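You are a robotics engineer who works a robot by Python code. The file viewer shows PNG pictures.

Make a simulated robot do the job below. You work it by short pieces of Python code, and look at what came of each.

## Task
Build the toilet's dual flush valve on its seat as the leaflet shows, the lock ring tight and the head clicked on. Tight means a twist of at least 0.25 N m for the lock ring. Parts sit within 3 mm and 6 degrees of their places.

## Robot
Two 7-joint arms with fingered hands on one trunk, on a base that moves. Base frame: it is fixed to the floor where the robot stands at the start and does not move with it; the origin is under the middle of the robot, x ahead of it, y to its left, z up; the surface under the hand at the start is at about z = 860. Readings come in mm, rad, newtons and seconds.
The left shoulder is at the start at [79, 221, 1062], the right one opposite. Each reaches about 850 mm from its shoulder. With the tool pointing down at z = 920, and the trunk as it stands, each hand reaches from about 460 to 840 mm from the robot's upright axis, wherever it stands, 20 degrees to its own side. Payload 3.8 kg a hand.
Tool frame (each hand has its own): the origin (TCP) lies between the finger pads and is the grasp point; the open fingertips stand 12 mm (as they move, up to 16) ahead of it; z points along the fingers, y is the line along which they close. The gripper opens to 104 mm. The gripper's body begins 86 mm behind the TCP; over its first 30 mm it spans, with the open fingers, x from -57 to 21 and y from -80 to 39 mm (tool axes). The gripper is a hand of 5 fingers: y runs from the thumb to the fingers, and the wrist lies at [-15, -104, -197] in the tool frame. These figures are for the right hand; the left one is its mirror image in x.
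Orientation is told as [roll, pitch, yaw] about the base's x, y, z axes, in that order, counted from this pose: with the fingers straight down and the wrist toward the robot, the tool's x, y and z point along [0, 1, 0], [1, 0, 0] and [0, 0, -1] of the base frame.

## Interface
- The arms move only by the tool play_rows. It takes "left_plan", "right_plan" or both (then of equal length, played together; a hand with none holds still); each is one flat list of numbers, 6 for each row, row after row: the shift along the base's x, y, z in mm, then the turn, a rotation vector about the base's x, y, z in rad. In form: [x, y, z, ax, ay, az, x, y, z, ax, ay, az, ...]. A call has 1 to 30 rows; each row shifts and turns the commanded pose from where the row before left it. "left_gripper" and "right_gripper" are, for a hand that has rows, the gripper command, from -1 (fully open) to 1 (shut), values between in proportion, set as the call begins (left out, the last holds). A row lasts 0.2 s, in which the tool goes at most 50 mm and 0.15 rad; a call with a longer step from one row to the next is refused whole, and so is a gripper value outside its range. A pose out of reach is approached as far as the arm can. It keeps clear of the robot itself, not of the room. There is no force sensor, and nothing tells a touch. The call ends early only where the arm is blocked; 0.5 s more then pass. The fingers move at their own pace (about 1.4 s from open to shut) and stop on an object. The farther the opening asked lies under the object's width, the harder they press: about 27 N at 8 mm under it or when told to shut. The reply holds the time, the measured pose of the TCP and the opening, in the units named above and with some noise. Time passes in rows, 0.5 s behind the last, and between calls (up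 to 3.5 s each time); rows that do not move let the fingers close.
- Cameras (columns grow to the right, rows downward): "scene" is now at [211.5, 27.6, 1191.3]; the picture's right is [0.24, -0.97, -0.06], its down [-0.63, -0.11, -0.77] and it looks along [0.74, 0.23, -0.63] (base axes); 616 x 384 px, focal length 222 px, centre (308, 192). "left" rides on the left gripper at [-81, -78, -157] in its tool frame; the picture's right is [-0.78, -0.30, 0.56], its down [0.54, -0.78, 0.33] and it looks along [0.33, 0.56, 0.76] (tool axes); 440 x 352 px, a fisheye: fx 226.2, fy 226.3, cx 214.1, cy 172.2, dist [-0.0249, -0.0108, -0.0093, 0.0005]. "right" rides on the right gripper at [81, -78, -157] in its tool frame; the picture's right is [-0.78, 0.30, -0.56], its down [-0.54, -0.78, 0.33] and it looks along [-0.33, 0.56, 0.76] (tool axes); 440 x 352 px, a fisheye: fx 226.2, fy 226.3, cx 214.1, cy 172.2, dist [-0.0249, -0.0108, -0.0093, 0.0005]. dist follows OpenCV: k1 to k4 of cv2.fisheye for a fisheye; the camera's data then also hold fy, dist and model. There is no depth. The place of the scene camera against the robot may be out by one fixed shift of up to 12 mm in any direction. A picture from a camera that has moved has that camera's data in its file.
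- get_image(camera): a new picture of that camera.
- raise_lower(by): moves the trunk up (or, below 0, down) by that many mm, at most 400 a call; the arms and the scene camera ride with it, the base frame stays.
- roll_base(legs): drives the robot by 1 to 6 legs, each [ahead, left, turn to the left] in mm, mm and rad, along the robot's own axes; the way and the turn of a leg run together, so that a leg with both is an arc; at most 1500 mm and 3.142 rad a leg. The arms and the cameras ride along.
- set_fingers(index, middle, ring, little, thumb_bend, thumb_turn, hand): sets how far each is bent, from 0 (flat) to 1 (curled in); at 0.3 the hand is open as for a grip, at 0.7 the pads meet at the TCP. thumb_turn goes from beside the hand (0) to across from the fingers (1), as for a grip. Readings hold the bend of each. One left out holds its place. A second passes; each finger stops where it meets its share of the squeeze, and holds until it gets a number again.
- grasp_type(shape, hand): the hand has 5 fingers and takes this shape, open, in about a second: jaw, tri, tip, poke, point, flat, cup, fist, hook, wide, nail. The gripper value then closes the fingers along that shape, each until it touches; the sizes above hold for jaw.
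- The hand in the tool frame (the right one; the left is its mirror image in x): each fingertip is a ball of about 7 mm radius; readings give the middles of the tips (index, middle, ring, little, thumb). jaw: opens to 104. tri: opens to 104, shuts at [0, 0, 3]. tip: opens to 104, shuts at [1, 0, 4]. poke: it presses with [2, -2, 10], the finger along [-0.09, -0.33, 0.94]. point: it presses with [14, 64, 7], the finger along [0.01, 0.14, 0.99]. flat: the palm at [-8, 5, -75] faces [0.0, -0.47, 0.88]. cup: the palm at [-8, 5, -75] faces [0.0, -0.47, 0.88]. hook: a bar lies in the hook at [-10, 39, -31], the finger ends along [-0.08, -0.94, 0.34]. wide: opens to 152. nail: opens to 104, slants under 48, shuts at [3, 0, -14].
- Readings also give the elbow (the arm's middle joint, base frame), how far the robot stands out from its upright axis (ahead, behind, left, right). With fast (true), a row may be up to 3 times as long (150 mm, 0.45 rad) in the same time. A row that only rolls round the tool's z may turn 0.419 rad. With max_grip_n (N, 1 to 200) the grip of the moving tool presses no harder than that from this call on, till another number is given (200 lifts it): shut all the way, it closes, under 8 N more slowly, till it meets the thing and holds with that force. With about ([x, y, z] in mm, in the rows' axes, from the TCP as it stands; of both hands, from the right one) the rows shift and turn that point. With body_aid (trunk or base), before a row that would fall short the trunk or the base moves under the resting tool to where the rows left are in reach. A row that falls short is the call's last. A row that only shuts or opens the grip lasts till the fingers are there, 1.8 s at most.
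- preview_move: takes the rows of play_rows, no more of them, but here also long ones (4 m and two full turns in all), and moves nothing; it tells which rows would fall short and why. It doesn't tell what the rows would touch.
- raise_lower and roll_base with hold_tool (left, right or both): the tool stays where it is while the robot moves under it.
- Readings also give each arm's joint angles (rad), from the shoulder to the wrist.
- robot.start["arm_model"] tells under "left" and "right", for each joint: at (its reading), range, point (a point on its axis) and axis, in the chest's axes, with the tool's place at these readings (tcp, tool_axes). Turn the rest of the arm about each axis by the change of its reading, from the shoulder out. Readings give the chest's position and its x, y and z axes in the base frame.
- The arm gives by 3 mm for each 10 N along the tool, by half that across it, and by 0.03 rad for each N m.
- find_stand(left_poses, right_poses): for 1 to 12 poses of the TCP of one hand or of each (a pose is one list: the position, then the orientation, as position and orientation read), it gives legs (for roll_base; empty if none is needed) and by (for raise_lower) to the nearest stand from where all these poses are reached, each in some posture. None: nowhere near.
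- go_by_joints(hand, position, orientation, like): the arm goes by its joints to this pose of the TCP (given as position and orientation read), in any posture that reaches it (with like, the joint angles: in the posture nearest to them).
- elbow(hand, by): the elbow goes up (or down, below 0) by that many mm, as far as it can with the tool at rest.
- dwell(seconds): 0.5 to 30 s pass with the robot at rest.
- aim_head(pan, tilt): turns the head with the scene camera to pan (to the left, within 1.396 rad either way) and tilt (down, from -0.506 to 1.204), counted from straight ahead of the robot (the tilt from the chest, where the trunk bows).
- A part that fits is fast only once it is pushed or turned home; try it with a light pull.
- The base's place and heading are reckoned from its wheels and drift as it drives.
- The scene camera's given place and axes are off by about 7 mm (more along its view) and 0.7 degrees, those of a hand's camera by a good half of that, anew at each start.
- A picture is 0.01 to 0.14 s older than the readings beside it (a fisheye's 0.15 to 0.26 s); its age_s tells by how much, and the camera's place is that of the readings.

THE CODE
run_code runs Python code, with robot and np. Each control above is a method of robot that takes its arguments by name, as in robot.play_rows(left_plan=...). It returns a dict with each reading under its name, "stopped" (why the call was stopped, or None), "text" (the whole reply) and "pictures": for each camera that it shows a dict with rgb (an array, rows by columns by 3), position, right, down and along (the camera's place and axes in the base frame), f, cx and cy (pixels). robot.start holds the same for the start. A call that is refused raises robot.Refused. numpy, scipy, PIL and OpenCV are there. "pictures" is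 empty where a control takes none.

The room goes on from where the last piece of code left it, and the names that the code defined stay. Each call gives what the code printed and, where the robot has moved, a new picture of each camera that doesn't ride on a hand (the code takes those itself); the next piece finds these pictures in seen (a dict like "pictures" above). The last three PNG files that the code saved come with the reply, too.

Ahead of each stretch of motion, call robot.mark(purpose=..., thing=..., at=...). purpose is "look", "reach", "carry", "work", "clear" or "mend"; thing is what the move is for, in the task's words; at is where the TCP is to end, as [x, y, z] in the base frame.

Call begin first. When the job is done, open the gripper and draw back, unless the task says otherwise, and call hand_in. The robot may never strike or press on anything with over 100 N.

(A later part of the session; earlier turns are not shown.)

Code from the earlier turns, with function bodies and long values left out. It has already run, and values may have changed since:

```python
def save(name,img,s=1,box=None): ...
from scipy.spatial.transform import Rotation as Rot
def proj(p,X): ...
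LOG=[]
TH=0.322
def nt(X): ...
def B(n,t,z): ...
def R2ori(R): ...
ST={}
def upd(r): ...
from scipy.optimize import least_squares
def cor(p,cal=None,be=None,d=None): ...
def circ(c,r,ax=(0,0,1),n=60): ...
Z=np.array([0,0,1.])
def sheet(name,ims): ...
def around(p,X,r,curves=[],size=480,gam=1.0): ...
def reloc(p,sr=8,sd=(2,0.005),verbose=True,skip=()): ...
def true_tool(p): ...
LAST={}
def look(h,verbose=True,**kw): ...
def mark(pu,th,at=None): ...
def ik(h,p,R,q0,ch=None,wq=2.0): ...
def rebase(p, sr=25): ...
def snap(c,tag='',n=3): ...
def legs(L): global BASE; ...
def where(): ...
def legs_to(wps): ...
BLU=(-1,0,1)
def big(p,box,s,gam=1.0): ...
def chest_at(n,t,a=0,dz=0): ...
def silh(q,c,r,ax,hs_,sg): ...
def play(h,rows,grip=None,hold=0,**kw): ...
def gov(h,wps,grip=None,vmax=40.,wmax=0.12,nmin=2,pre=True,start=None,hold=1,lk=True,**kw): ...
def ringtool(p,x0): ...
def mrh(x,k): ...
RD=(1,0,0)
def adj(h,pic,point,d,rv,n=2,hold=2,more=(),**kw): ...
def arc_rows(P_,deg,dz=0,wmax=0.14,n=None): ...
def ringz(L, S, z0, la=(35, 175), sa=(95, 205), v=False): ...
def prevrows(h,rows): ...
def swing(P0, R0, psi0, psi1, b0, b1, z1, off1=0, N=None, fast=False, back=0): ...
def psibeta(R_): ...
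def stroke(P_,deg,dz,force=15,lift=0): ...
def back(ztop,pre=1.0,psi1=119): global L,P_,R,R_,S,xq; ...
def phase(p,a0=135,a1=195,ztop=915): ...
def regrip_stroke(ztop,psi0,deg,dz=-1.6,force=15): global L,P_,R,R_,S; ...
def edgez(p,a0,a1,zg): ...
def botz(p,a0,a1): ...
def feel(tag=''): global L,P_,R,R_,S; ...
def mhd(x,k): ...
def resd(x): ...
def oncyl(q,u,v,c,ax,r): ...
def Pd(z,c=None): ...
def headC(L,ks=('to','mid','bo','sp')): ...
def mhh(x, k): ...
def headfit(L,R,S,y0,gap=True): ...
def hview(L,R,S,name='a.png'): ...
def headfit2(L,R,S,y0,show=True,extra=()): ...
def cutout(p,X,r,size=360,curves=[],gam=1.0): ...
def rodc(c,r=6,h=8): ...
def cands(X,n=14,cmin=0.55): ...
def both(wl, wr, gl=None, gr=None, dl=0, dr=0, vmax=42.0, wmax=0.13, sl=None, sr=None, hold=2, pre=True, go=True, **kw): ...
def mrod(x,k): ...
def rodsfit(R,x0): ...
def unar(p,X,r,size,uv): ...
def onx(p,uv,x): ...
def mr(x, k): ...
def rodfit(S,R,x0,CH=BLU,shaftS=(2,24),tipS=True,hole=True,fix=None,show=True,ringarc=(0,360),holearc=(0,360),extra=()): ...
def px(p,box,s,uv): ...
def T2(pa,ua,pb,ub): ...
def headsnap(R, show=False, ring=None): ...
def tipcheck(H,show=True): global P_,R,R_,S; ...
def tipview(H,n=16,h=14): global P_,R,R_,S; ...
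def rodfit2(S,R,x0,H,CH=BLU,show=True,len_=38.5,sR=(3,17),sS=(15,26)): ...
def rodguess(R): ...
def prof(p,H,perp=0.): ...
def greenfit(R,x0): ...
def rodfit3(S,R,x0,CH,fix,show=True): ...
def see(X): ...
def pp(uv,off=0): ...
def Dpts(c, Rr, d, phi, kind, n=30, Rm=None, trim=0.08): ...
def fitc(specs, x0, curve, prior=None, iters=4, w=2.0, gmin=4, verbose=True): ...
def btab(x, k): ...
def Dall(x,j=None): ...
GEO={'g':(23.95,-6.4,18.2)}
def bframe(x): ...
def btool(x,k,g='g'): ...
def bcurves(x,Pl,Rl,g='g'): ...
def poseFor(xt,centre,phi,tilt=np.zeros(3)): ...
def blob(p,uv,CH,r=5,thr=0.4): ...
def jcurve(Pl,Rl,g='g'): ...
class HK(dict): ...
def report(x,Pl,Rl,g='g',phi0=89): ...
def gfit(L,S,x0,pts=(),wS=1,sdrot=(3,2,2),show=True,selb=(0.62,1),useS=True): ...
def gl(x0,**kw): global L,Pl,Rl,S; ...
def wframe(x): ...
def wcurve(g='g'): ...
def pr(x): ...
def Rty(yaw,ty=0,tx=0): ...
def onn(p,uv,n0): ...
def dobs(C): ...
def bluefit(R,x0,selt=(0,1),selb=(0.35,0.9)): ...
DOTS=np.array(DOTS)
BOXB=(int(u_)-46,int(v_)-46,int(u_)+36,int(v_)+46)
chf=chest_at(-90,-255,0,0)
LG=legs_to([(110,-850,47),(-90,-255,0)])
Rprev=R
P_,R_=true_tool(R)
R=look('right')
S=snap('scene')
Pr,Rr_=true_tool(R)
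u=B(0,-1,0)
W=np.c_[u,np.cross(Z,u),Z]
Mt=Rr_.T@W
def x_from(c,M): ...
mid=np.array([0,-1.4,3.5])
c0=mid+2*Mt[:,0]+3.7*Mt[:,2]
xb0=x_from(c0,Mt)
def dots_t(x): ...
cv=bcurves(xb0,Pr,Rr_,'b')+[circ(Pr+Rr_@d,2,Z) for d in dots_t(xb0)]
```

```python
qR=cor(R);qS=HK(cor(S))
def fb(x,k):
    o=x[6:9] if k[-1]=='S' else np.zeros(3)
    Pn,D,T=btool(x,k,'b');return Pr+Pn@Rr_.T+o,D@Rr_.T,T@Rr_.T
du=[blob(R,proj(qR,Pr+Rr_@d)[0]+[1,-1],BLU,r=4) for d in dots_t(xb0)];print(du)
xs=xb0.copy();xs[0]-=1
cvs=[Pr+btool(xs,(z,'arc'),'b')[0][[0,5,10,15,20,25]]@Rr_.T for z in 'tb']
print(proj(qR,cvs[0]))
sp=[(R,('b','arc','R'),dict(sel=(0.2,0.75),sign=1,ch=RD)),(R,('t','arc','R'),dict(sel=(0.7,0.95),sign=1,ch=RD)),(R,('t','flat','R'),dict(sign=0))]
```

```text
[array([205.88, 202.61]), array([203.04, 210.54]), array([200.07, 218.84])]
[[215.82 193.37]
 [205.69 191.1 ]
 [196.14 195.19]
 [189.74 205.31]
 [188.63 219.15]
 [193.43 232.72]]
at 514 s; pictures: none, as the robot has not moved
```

```python
qSs=qS
def fb(x,k):
    o=x[6:9] if k[-1]=='S' else np.zeros(3)
    if k[0]=='sil':
        c,M=bframe(x);W=Rr_@M;return silh(qSs,Pr+Rr_@c+o-18.2*W[:,2],23.95,W[:,2],np.linspace(2,16,10),k[1])
    Pn,D,T=btool(x,k,'b');return Pr+Pn@Rr_.T+o,D@Rr_.T,T@Rr_.T
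for sg in (1,-1): print(sg,proj(qS,fb(np.r_[xb0,0,0,0],('sil',sg,'S'))[0])[0])
sp=[(R,('b','arc','R'),dict(sel=(0.36,0.93),sign=1,ch=RD)),(R,('t','arc','R'),dict(sel=(0.1,0.33),sign=1,ch=RD)),(R,('t','flat','R'),dict(sign=1,ch=RD,sel=(0.1,0.6)))]
def pr(x):
    return np.r_[((proj(qR,Pr+dots_t(x)@Rr_.T)-du)*6).ravel(),(x[3:6]-xb0[3:6])/np.array([3,2,2]),(x[2]-xb0[2])*0.5,x[6:9]*0.3]
xb=fitc(sp,np.r_[xs,0,0,0],fb,prior=pr,w=2.5,gmin=2)
print(proj(qR,Pr+dots_t(xb)@Rr_.T)-du)
cv=bcurves(xb,Pr,Rr_,'b')+[circ(Pr+Rr_@d,2,Z) for d in dots_t(xb)]
sheet('a.png',[around(R,Pr+Rr_@np.array([0,0,8]),38,cv,size=800,gam=0.7),around(S,Pr+Rr_@np.array([0,0,8]),38,cv,size=800,gam=0.7)])
```

```text
1 [378.69  72.82]
-1 [335.02  70.17]
 fit [-5.5   2.72  6.88 91.    0.79 11.23  0.    0.    0.  ] r:('b', 'arc', 'R')(15,+0.09,0.29) r:('t', 'arc', 'R')(7,+0.01,0.14) r:('t', 'flat', 'R')(13,+0.50,0.62)
[[-0.03  0.46]
 [-0.04  0.02]
 [-0.04 -0.55]]
at 514 s; pictures: a.png
```

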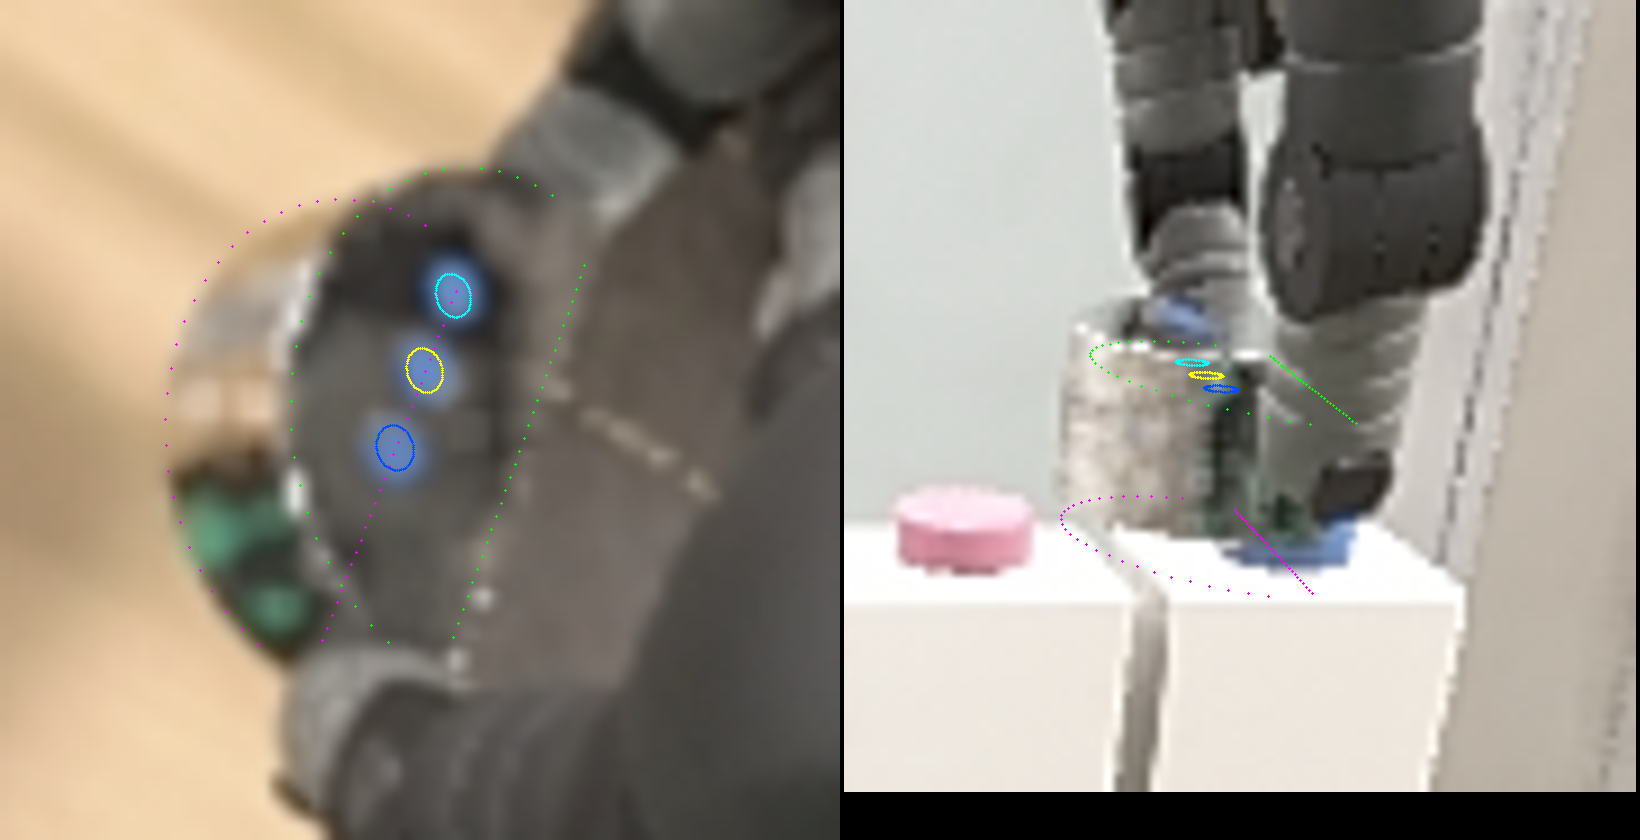

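```python
dS=blob(S,proj(qS,Pr+Rr_@dots_t(xb0)[1])[0]+[0,-1],BLU,r=5);print(dS,proj(qS,Pr+dots_t(xb0)@Rr_.T))
sp=[(R,('b','arc','R'),dict(sel=(0.36,0.93),sign=1,ch=RD,wt=0.5)),(R,('t','arc','R'),dict(sel=(0.1,0.33),sign=1,ch=RD,wt=0.5)),(R,('t','flat','R'),dict(sign=1,ch=RD,sel=(0.1,0.6),wt=0.3)),
    (S,('sil',-1,'S'),dict(sign=1,ch=(0,0,1))),(S,('b','arc','S'),dict(sel=(0.62,0.9),sign=1))]
def pr(x):
    return np.r_[((proj(qR,Pr+dots_t(x)@Rr_.T)-du)*8).ravel(),(proj(qS,Pr+Rr_@dots_t(x)[1]+x[6:9])[0]-dS)*[4,8],(x[3:6]-xb0[3:6])/np.array([2,1,1]),(x[2]-xb0[2])*1.5,x[6:9]*2]
xb=fitc(sp,np.r_[xs,0,0,0],fb,prior=pr,w=2.5,gmin=2)
print(proj(qR,Pr+dots_t(xb)@Rr_.T)-du)
cv=bcurves(xb,Pr,Rr_,'b')+[circ(Pr+Rr_@d,2,Z) for d in dots_t(xb)]
sheet('a.png',[around(R,Pr+Rr_@np.array([0,0,8]),38,cv,size=800,gam=0.7),around(S,Pr+Rr_@np.array([0,0,8]),38,cv,size=800,gam=0.7)])
```

```text
[349.38  52.85] [[348.15  52.89]
 [349.97  54.08]
 [351.9   55.34]]
 fit [-2.76 -0.07 -0.48 89.55  0.05  5.32 -0.04  0.21  0.14] r:('b', 'arc', 'R')(16,-0.00,0.09) r:('t', 'arc', 'R')(7,+0.44,0.44) r:('t', 'flat', 'R')(5,+0.38,0.38) s:('sil', -1, 'S')(10,+0.07,0.12) s:('b', 'arc', 'S')(7,-0.25,0.25)
[[ 0.03  0.06]
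 [-0.01  0.06]
 [-0.03 -0.06]]
at 514 s; pictures: a.png
```

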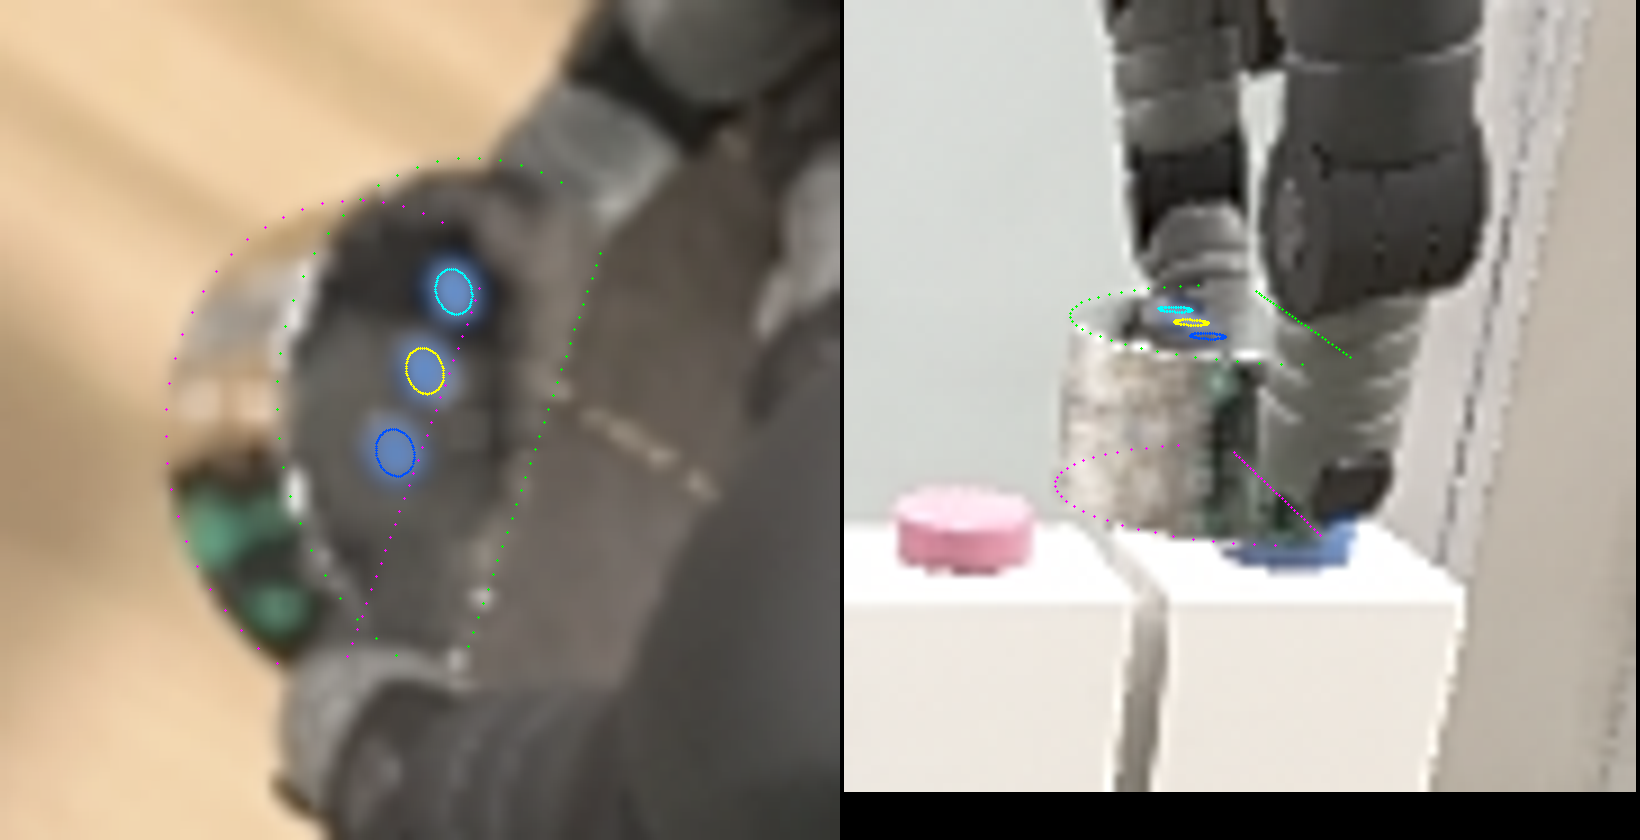

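```python
xtb=xb[:6].copy();xtb[4]=0.8
RIM=B(440.7,-287.5,1071.5)
Pg,Rg=poseFor(xtb,RIM+B(0,0.6,10+18.2),-91)
print(nt(Pg),np.degrees(R2ori(Rg)-[0,0,TH]))
mark('carry','large button (blue dot)',Pg)
Rprev=R
R=gov('right',[(Pg+B(-5,-8,17),Rg),(Pg+B(0,0,6),Rg),(Pg,Rg)],vmax=22,hold=4)
S=snap('scene');reloc(S);Pr,Rr_=true_tool(R)
f=jcurve(Pr,Rr_,'b');x0=np.r_[xtb,440.7,-287.5,1072,0,0,0];ims=[]
for p,k in ((R,'R'),(S,'S')):
    cv=[np.vstack([f(x0,(z,kk,k))[0] for kk in ('arc','flat')]) for z in 'tb']+[f(x0,(kk,0,360,k))[0] for kk in ('to','ti','mid','bo')]
    ims.append(around(p,B(440.7,-285,1078),45,cv,size=800,gam=0.7))
sheet('a.png',ims);sheet('b.png',[around(p,B(440.7,-285,1078),45,size=800,gam=0.7) for p in (R,S)])
```

```text
[ 440.85 -284.2  1098.97] [-5.32 -0.8  -1.41]
right open 40.3 q [2.412, 0.419, -1.543, 1.621, 1.464, -1.653, 1.161] t 515.8
reloc 439 right 16 / 16 med 0.05 d ntz [-0.47 -1.89  1.14] mrad [1.25 0.51 2.62]
  true right [ 439.14 -283.9  1098.47] rpy [-5.31 -1.03 -1.13]
  err ntz [-1.71  0.31 -0.5 ] deg [ 0.   -0.23  0.28]
reloc 440 scene 22 / 22 med 0.05 d ntz [0.42 0.22 0.45] mrad [-0.67  1.16  0.16]
at 516 s; pictures: scene, a.png, b.png
```

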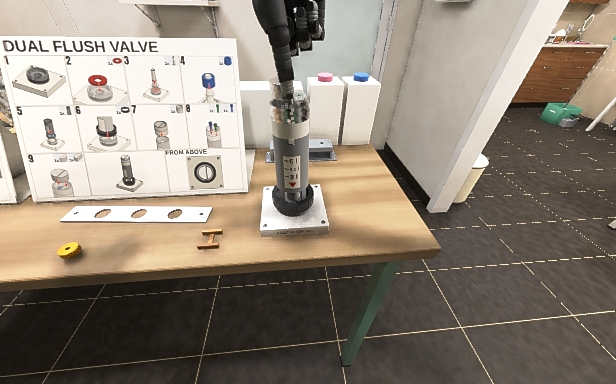

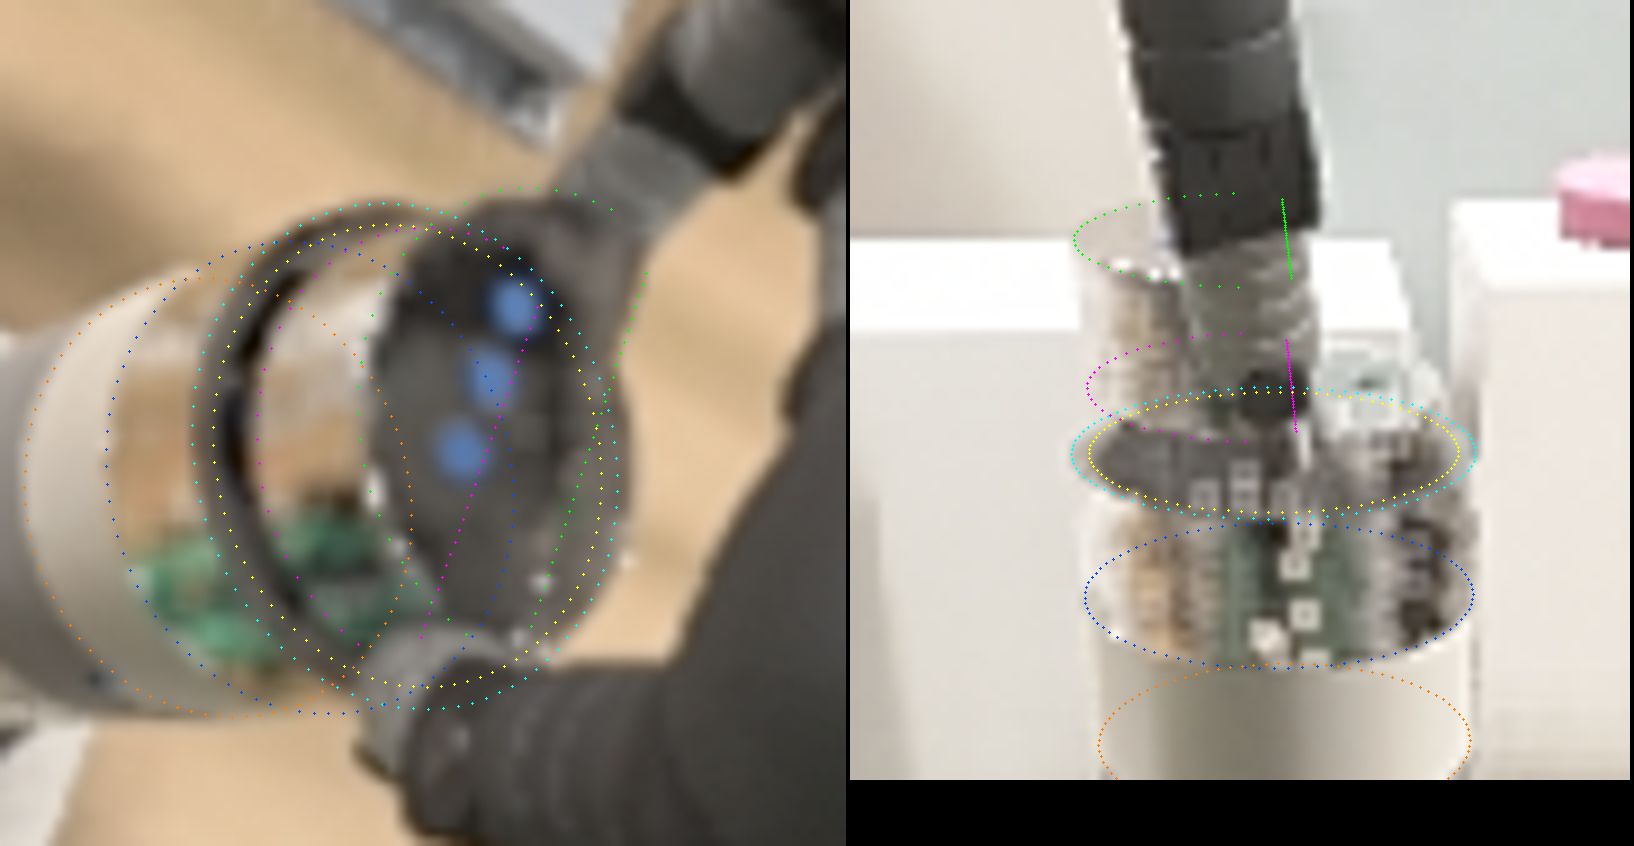

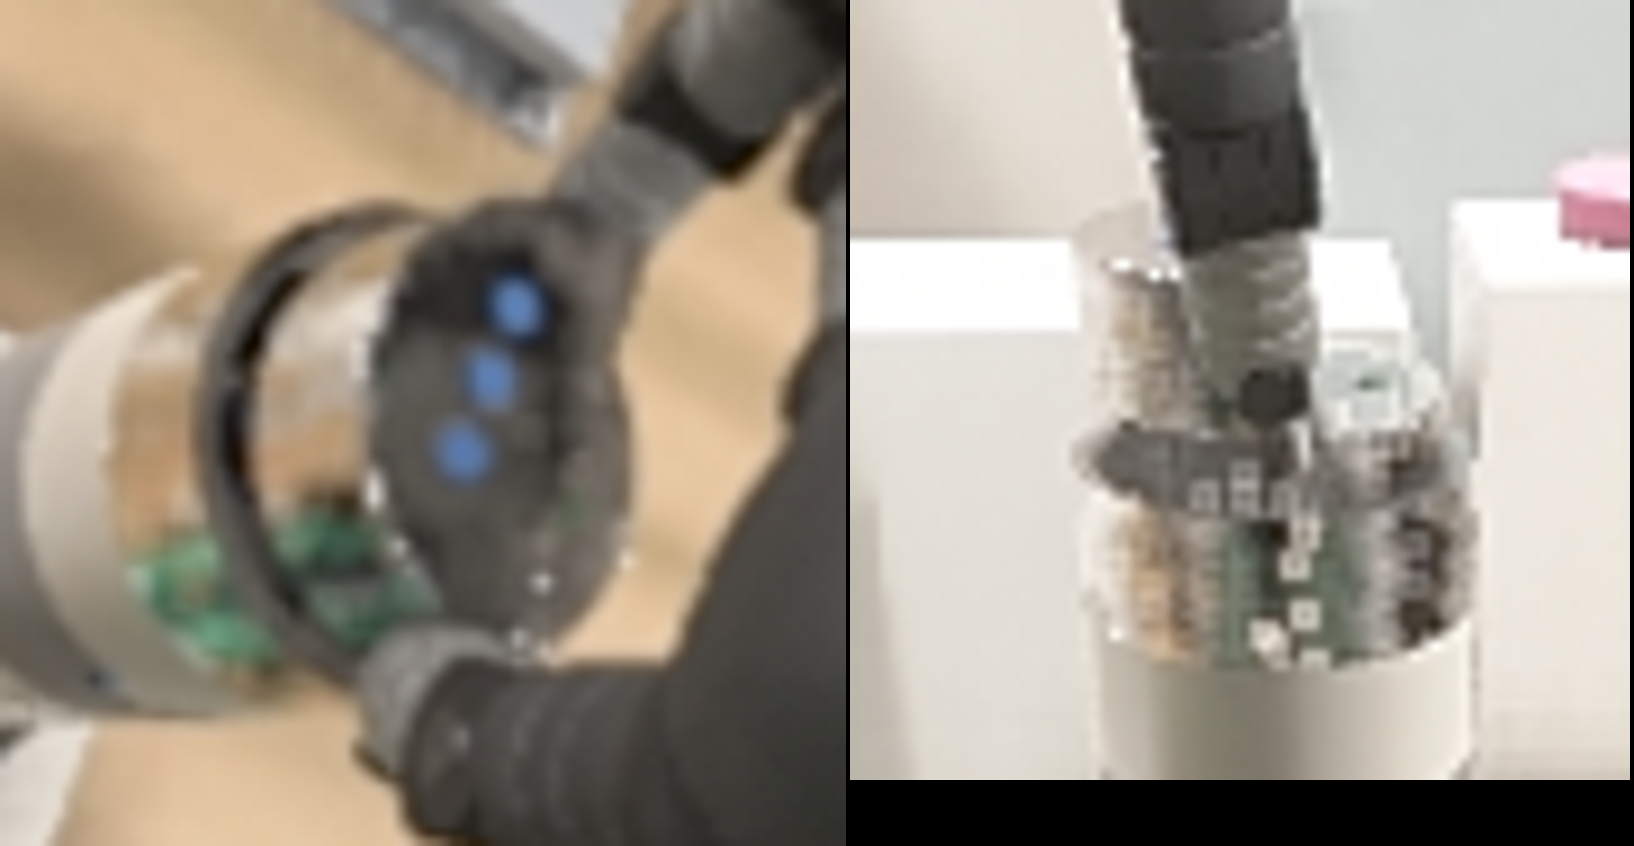

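```python
def bfit(R,S,x0,show=True,selb=(0.36,0.9),Sb=(0.62,0.8),sdrot=(1.5,1,1),sil=True):
    Pr,Rr_=true_tool(R);f0=jcurve(Pr,Rr_,'b');qR=cor(R);qS=HK(cor(S))
    def f(x,k):
        if k[0]=='sil':
            c,M=bframe(x);W=Rr_@M;return silh(qS,Pr+Rr_@c+x[9:12]-18.2*W[:,2],23.95,W[:,2],np.linspace(2,16,10),k[1])
        return f0(x,k)
    du=np.array([blob(R,proj(qR,Pr+Rr_@d)[0],BLU,r=4) for d in dots_t(x0)]);print('dots',du.ravel())
    sp=[(R,('to',40,200,'R'),dict(sign=1,ch=(1,0,0))),(R,('mid',85,190,'R'),dict(sign=1,ch=(0,0,1))),(R,('bo',90,185,'R'),dict(sign=-1)),
        (S,('mid',125,235,'S'),dict(sign=1)),(S,('side',1,qS,'S'),dict(sign=1)),(S,('side',-1,qS,'S'),dict(sign=1))]
    if selb: sp+=[(R,('b','arc','R'),dict(sel=selb,sign=-1,wt=0.7))]
    if sil: sp+=[(S,('sil',-1,'S'),dict(sign=1,ch=(0,0,1)))]
    if Sb: sp+=[(S,('b','arc','S'),dict(sel=Sb,sign=-1))]
    def pr(x):
        return np.r_[((proj(qR,Pr+dots_t(x)@Rr_.T)-du)*8).ravel(),(x[3:6]-xtb[3:6])/np.array(sdrot),(x[2]-xtb[2])*1.5,(x[8]-1072.2)*0.7,x[9:12]*0.3]
    x=fitc(sp,x0,f,prior=pr,w=2,gmin=3)
    r=report(x,Pr,Rr_,'b')
    if show:
        ims=[]
        for p,k in ((R,'R'),(S,'S')):
            cv=[np.vstack([f(x,(z,kk,k))[0] for kk in ('arc','flat')]) for z in 'tb']+[f(x,(kk,0,360,k))[0] for kk in ('to','ti','mid','bo')]
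            ims.append(around(p,B(440.7,-285,1075),42,cv,size=800,gam=0.7))
        sheet('a.png',ims)
    return x,r
x1,r1=bfit(R,S,x0)
print(headsnap(R))
```

```text
dots [205.9  202.61 203.09 210.55 200.08 218.87]
 fit [  -2.1    -0.78   -1.85   89.73    0.82    5.72  439.48 -286.43 1074.69   -1.14   -2.69   -0.8 ] r:('to', 40, 200, 'R')(34,+0.00,0.13) r:('mid', 85, 190, 'R')(21,+0.01,0.24) r:('bo', 90, 185, 'R')(24,+0.01,0.13) s:('mid', 125, 235, 'S')(25,+0.06,0.45) s:('side', 1, q, 'S')(11,-0.02,0.03) s:('side', -1, q, 'S')(12,-0.05,0.11) r:('b', 'arc', 'R')(16,-0.09,0.13) s:('sil', -1, 'S')(8,-0.35,0.92) s:('b', 'arc', 'S')(4,+0.01,0.13)
bottom centre rel rim [-1.13  0.77  7.59] phi -90.9 lean [-0.21 -0.4 ]
[ 440.37 -287.17 1072.52]
at 516 s; pictures: a.png
```

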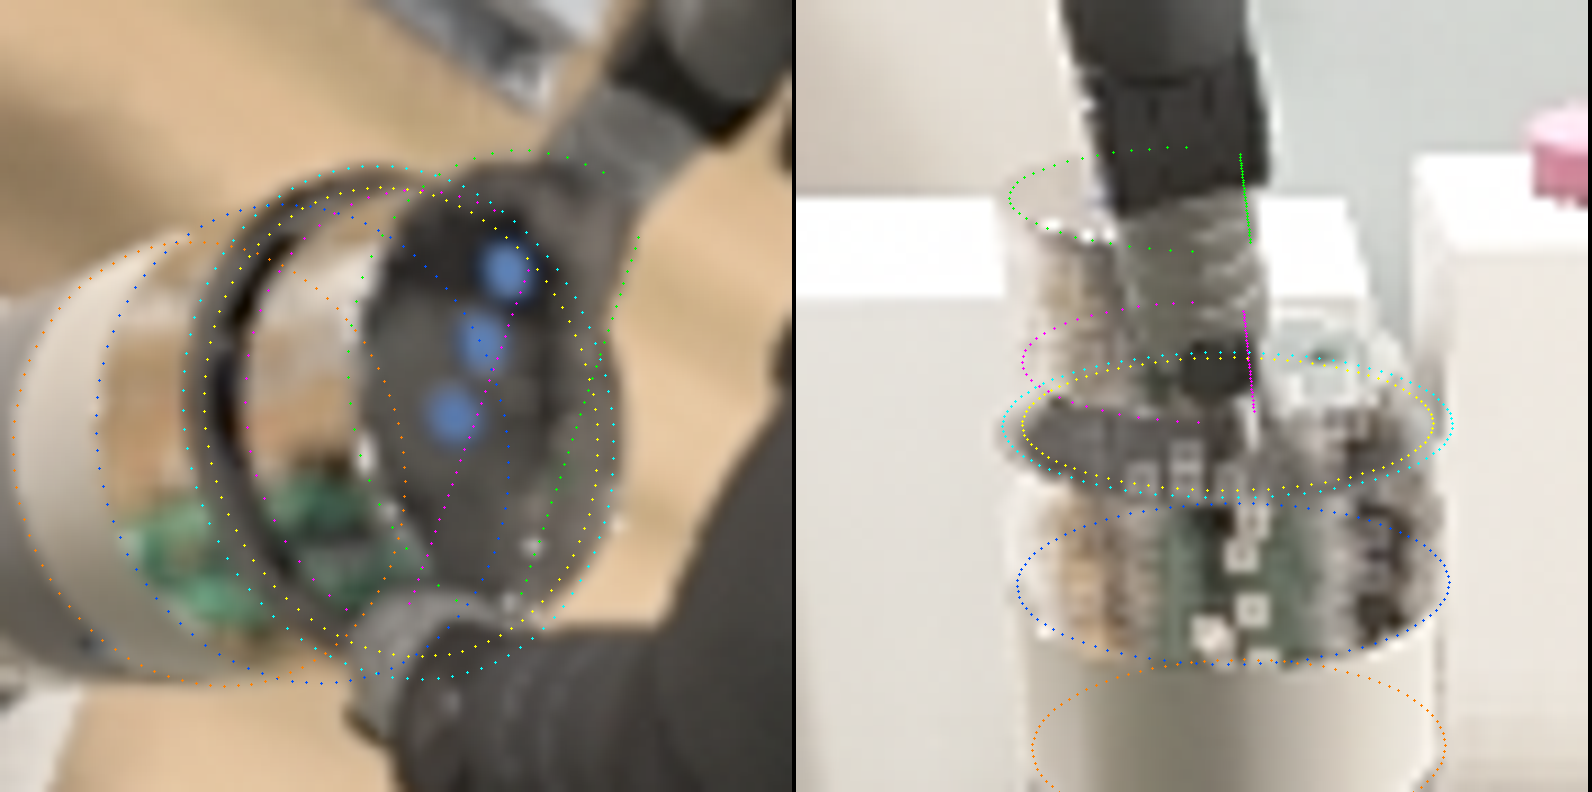

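```python
mark('carry','large button (blue dot)',Pr+B(1.25,-0.3,-6.3))
play('right',[np.r_[B(0.9,-0.2,-2),0,0,0],np.r_[B(0.35,-0.1,-2.5),0,0,0],np.r_[B(0,0,-1.8),0,0,0]],hold=4)
R=look('right');S=snap('scene');reloc(S);Pr,Rr_=true_tool(R)
hs=headsnap(R);print(hs,ST['right_opening'])
x0=np.r_[xtb,hs,0,0,0];report(x0,Pr,Rr_,'b')
f=jcurve(Pr,Rr_,'b');ims=[]
for p,k in ((R,'R'),(S,'S')):
    cv=[np.vstack([f(x0,(z,kk,k))[0] for kk in ('arc','flat')]) for z in 'tb']+[f(x0,(kk,0,360,k))[0] for kk in ('to','ti','mid','bo')]
    ims.append(around(p,B(440.7,-285,1078),40,cv,size=800,gam=0.7))
sheet('a.png',ims);sheet('b.png',[around(p,B(440.7,-285,1078),40,size=800,gam=0.7) for p in (R,S)])
print([blob(R,proj(cor(R),Pr+Rr_@d)[0],BLU,r=4) for d in dots_t(x0)])
```

```text
reloc 441 right 14 / 14 med 0.09 d ntz [ 0.38 -0.27  0.25] mrad [0.62 1.25 0.55]
  true right [ 441.11 -283.87 1092.07] rpy [-5.36 -1.03 -1.18]
reloc 442 scene 22 / 22 med 0.06 d ntz [0.28 0.28 0.36] mrad [-0.6   0.74 -0.08]
[ 440.58 -287.18 1072.47] 40.5
bottom centre rel rim [0.47 0.59 2.13] phi -90.8 lean [-0.23  0.05]
[array([205.88, 202.18]), array([202.95, 209.97]), array([199.83, 217.98])]
at 517 s; pictures: scene, a.png, b.png
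```

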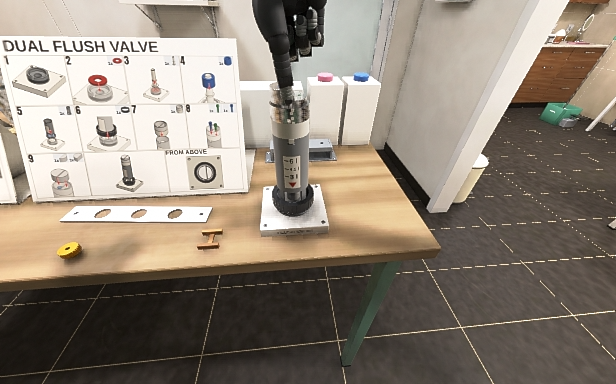

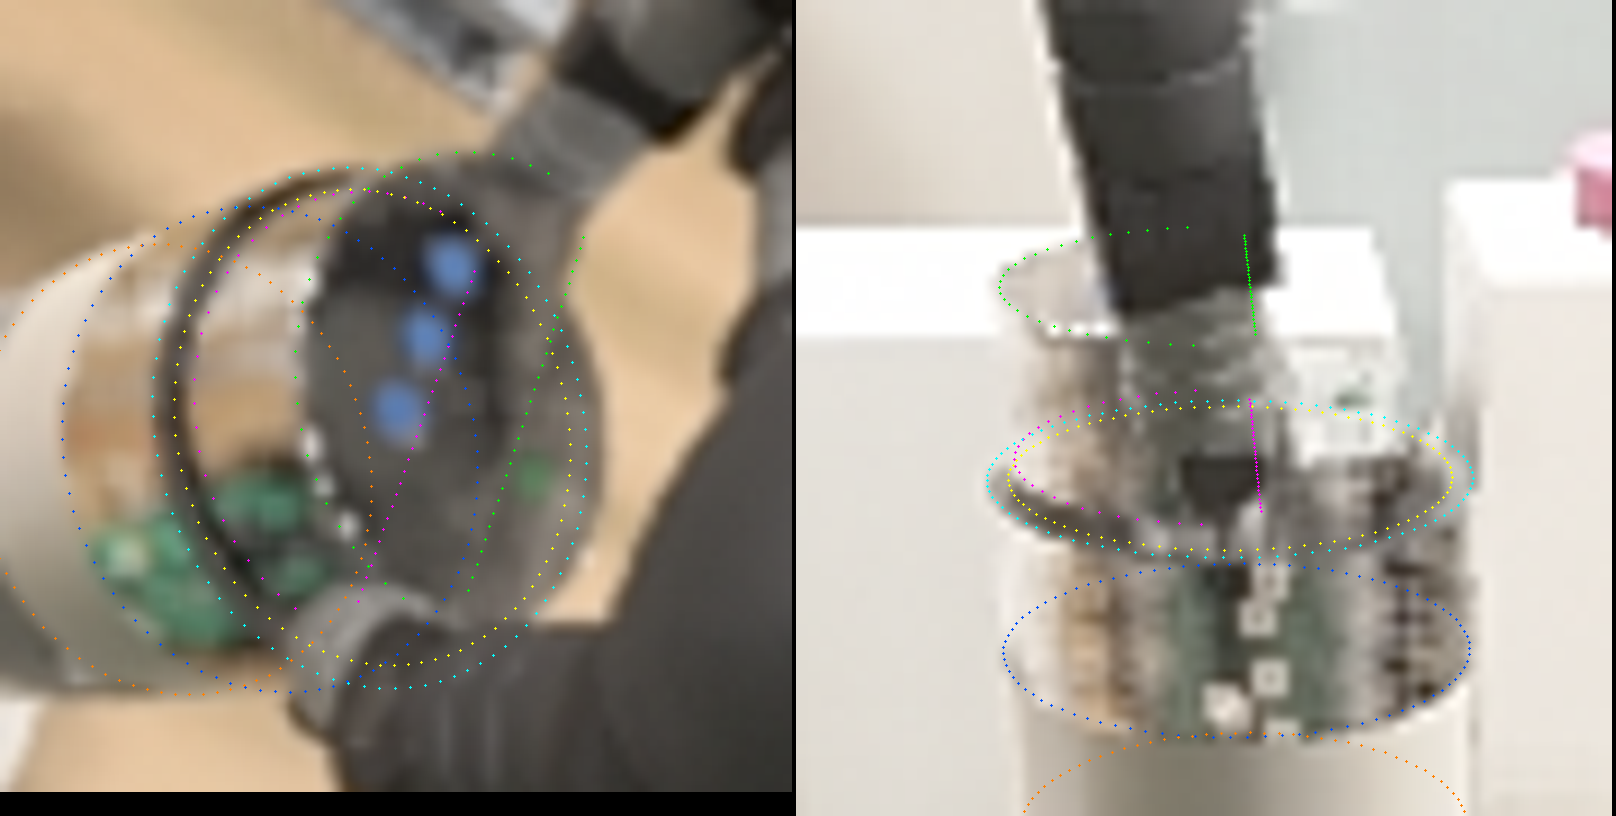

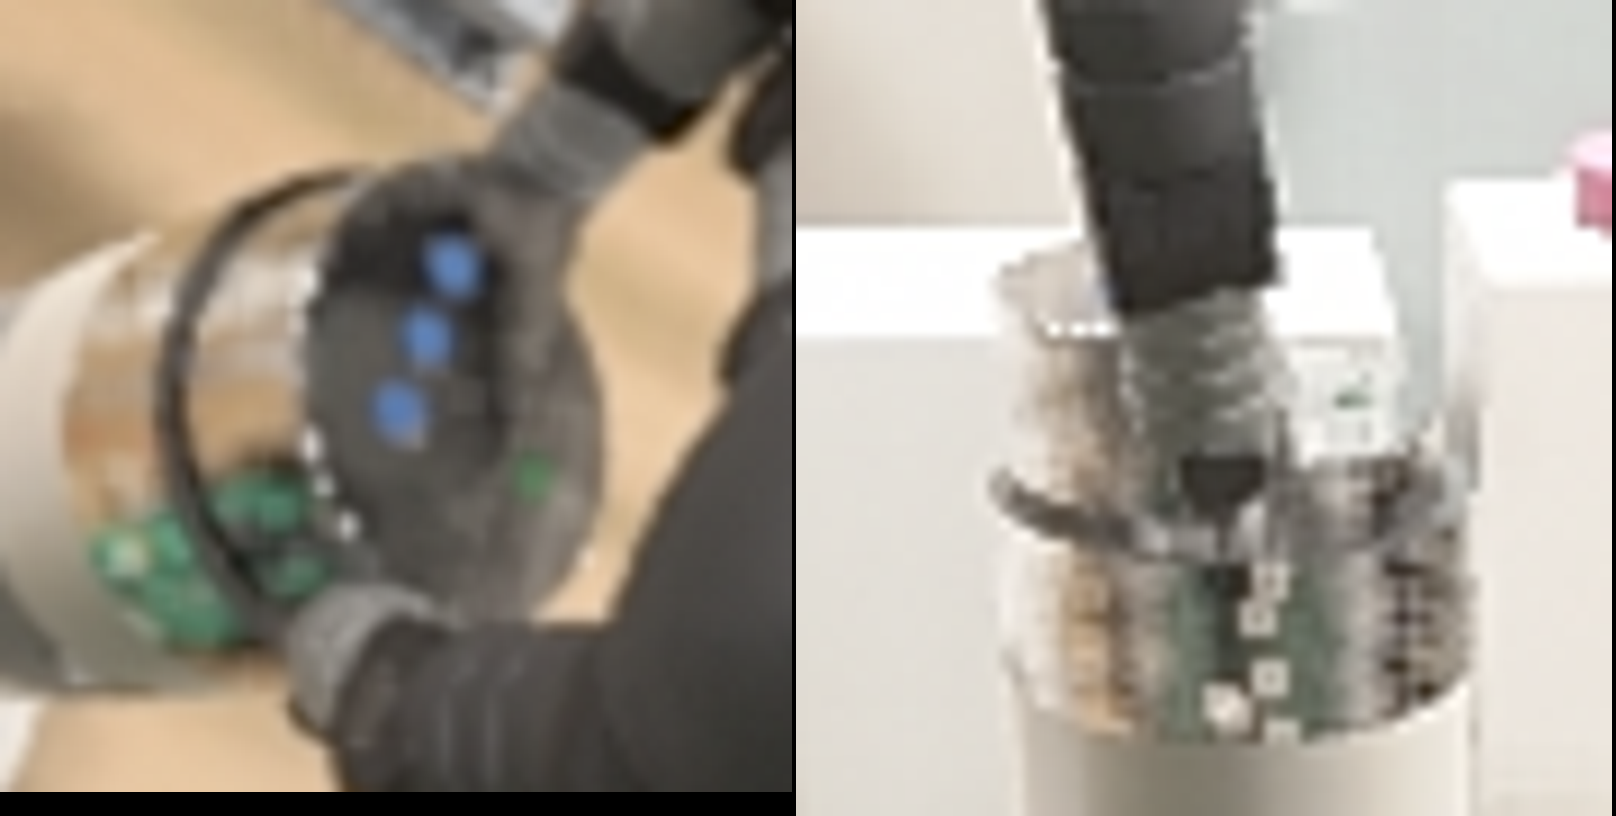

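```python
R2=snap('right',n=6);R2['d']=R['d']
def bfit(R,S,x0,show=True,selb=(0.3,0.7),Sb=None,sdrot=(1.5,1.5,1.5),sil=True):
    Pr,Rr_=true_tool(R);f0=jcurve(Pr,Rr_,'b');qR=cor(R);qS=HK(cor(S))
    def f(x,k):
        if k[0]=='sil':
            c,M=bframe(x);W=Rr_@M;return silh(qS,Pr+Rr_@c+x[9:12]-18.2*W[:,2],23.95,W[:,2],np.linspace(2,16,10),k[1])
        return f0(x,k)
    du=np.array([blob(R,proj(qR,Pr+Rr_@d)[0],BLU,r=4) for d in dots_t(x0)]);print('dots',du.ravel())
    sp=[(R,('to',40,160,'R'),dict(sign=1,ch=(1,0,0))),(R,('mid',85,190,'R'),dict(sign=1,ch=(0,0,1))),(R,('bo',90,185,'R'),dict(sign=-1)),
        (S,('mid',135,235,'S'),dict(sign=1))]
    if selb: sp+=[(R,('b','arc','R'),dict(sel=selb,sign=-1,wt=0.7))]
    if Sb: sp+=[(S,('b','arc','S'),dict(sel=Sb,sign=-1))]
    def pr(x):
        return np.r_[((proj(qR,Pr+dots_t(x)@Rr_.T)-du)*8).ravel(),(x[3:6]-xtb[3:6])/np.array(sdrot),(x[2]-xtb[2])*4,(x[8]-1072.3)*6,x[9:12]*0.5]
    x=fitc(sp,x0,f,prior=pr,w=2,gmin=3)
    r=report(x,Pr,Rr_,'b')
    if show:
        ims=[]
        for p,k in ((R,'R'),(S,'S')):
            cv=[np.vstack([f(x,(z,kk,k))[0] for kk in ('arc','flat')]) for z in 'tb']+[f(x,(kk,0,360,k))[0] for kk in ('to','ti','mid','bo')]
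            ims.append(around(p,B(440.7,-285,1075),40,cv,size=800,gam=0.7))
        sheet('a.png',ims)
    return x,r
x1,r1=bfit(R2,S,x0,Sb=(0.6,0.78))
sheet('b.png',[big(p,(160,170,250,260),6,0.6) for p in (Rprev,LOG[439],R2)])
```

```text
dots [205.89 202.18 202.96 209.96 199.82 217.99]
 fit [  -2.38    0.11   -0.49   90.89    0.83    5.96  440.36 -287.29 1072.33   -0.09   -0.09   -0.5 ] r:('to', 40, 160, 'R')(29,+0.01,0.14) r:('mid', 85, 190, 'R')(26,+0.01,0.35) r:('bo', 90, 185, 'R')(22,-0.11,0.12) s:('mid', 135, 235, 'S')(20,-0.01,0.14) r:('b', 'arc', 'R')(12,-0.05,0.17) s:('b', 'arc', 'S')(5,+0.01,0.02)
bottom centre rel rim [0.87 1.27 2.24] phi -92.1 lean [-0.21 -0.6 ]
at 517 s; pictures: a.png, b.png
```

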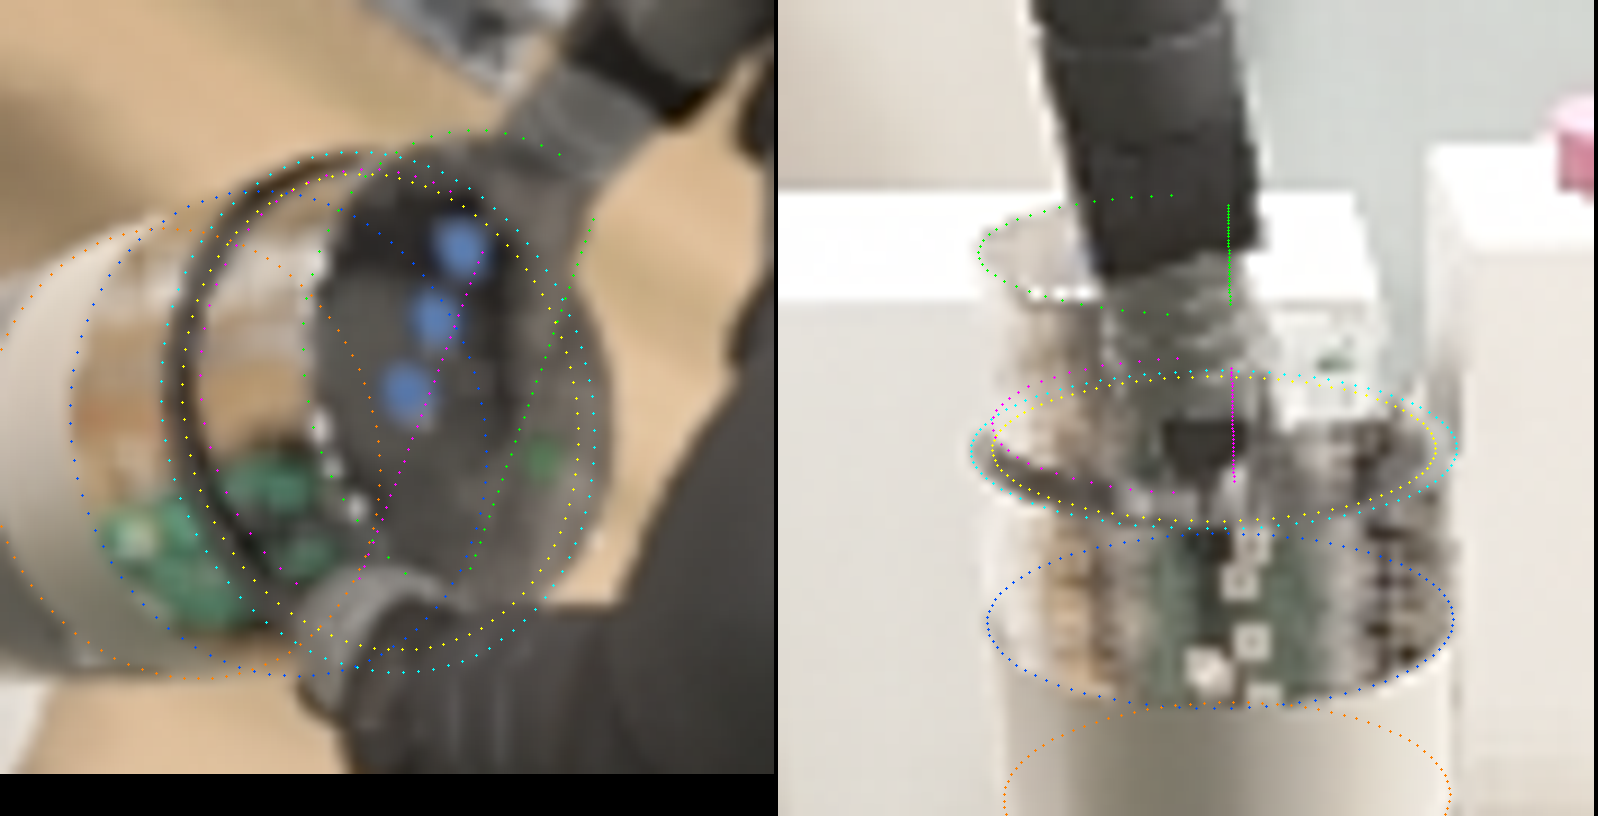

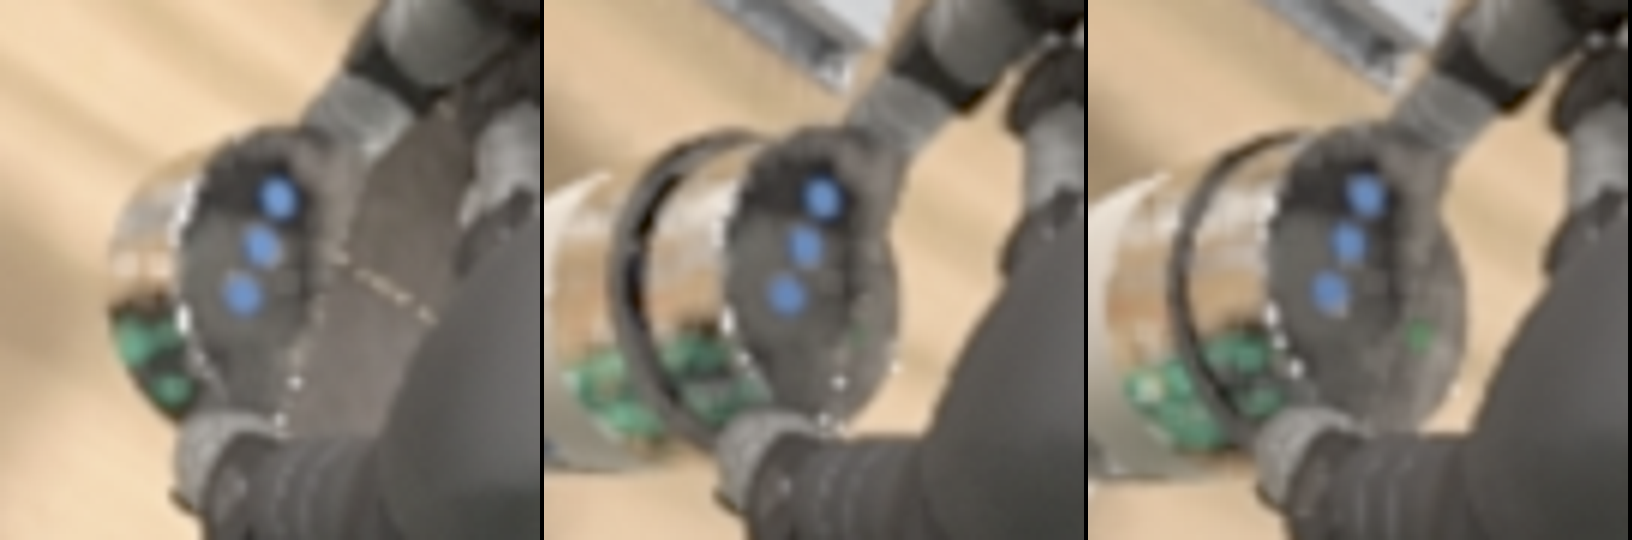

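```python
mark('carry','large button (blue dot)',Pr+B(-0.6,-0.5,-4.2))
play('right',[np.r_[B(-0.6,-0.5,-0.4),0,0,np.radians(0.4)]]+[np.r_[B(0,0,-0.95),0,0,0]]*4,hold=3)
Rp=R2
R=look('right');S=snap('scene');reloc(S);Pr,Rr_=true_tool(R)
hs=headsnap(R);print(hs,ST['right_opening'],ST['right_fingertips'])
x2,r2=bfit(R,S,x1,selb=None)
sheet('b.png',[around(p,B(440.7,-285,1078),40,size=800,gam=0.7) for p in (R,S)])
```

```text
reloc 444 right 14 / 15 med 0.08 d ntz [ 1.13 -0.92  0.22] mrad [ 2.43  2.02 -1.41]
  true right [ 440.99 -284.75 1088.49] rpy [-5.34 -1.03 -1.21]
reloc 445 scene 22 / 22 med 0.06 d ntz [0.31 0.23 0.27] mrad [-0.55  0.81  0.02]
[ 440.41 -287.19 1072.33] 40.1 [[0.0, 27.4, 3.9], [-8.5, -2.1, -59.5], [-25.0, -4.3, -66.0], [-37.0, -5.2, -70.8], [-0.5, -30.2, 3.4]]
dots [205.9  202.64 202.91 210.34 199.94 218.72]
 fit [  -2.66   -0.1    -0.48   89.88    0.2     5.36  440.24 -287.23 1072.32   -0.09   -0.05   -0.54] r:('to', 40, 160, 'R')(30,-0.00,0.12) r:('mid', 85, 190, 'R')(23,+0.12,0.13) r:('bo', 90, 185, 'R')(23,-0.13,0.13) s:('mid', 135, 235, 'S')(19,+0.00,0.14)
bottom centre rel rim [ 0.85 -0.12 -1.3 ] phi -91.1 lean [-0.83 -0.  ]
at 519 s; pictures: scene, a.png, b.png
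```

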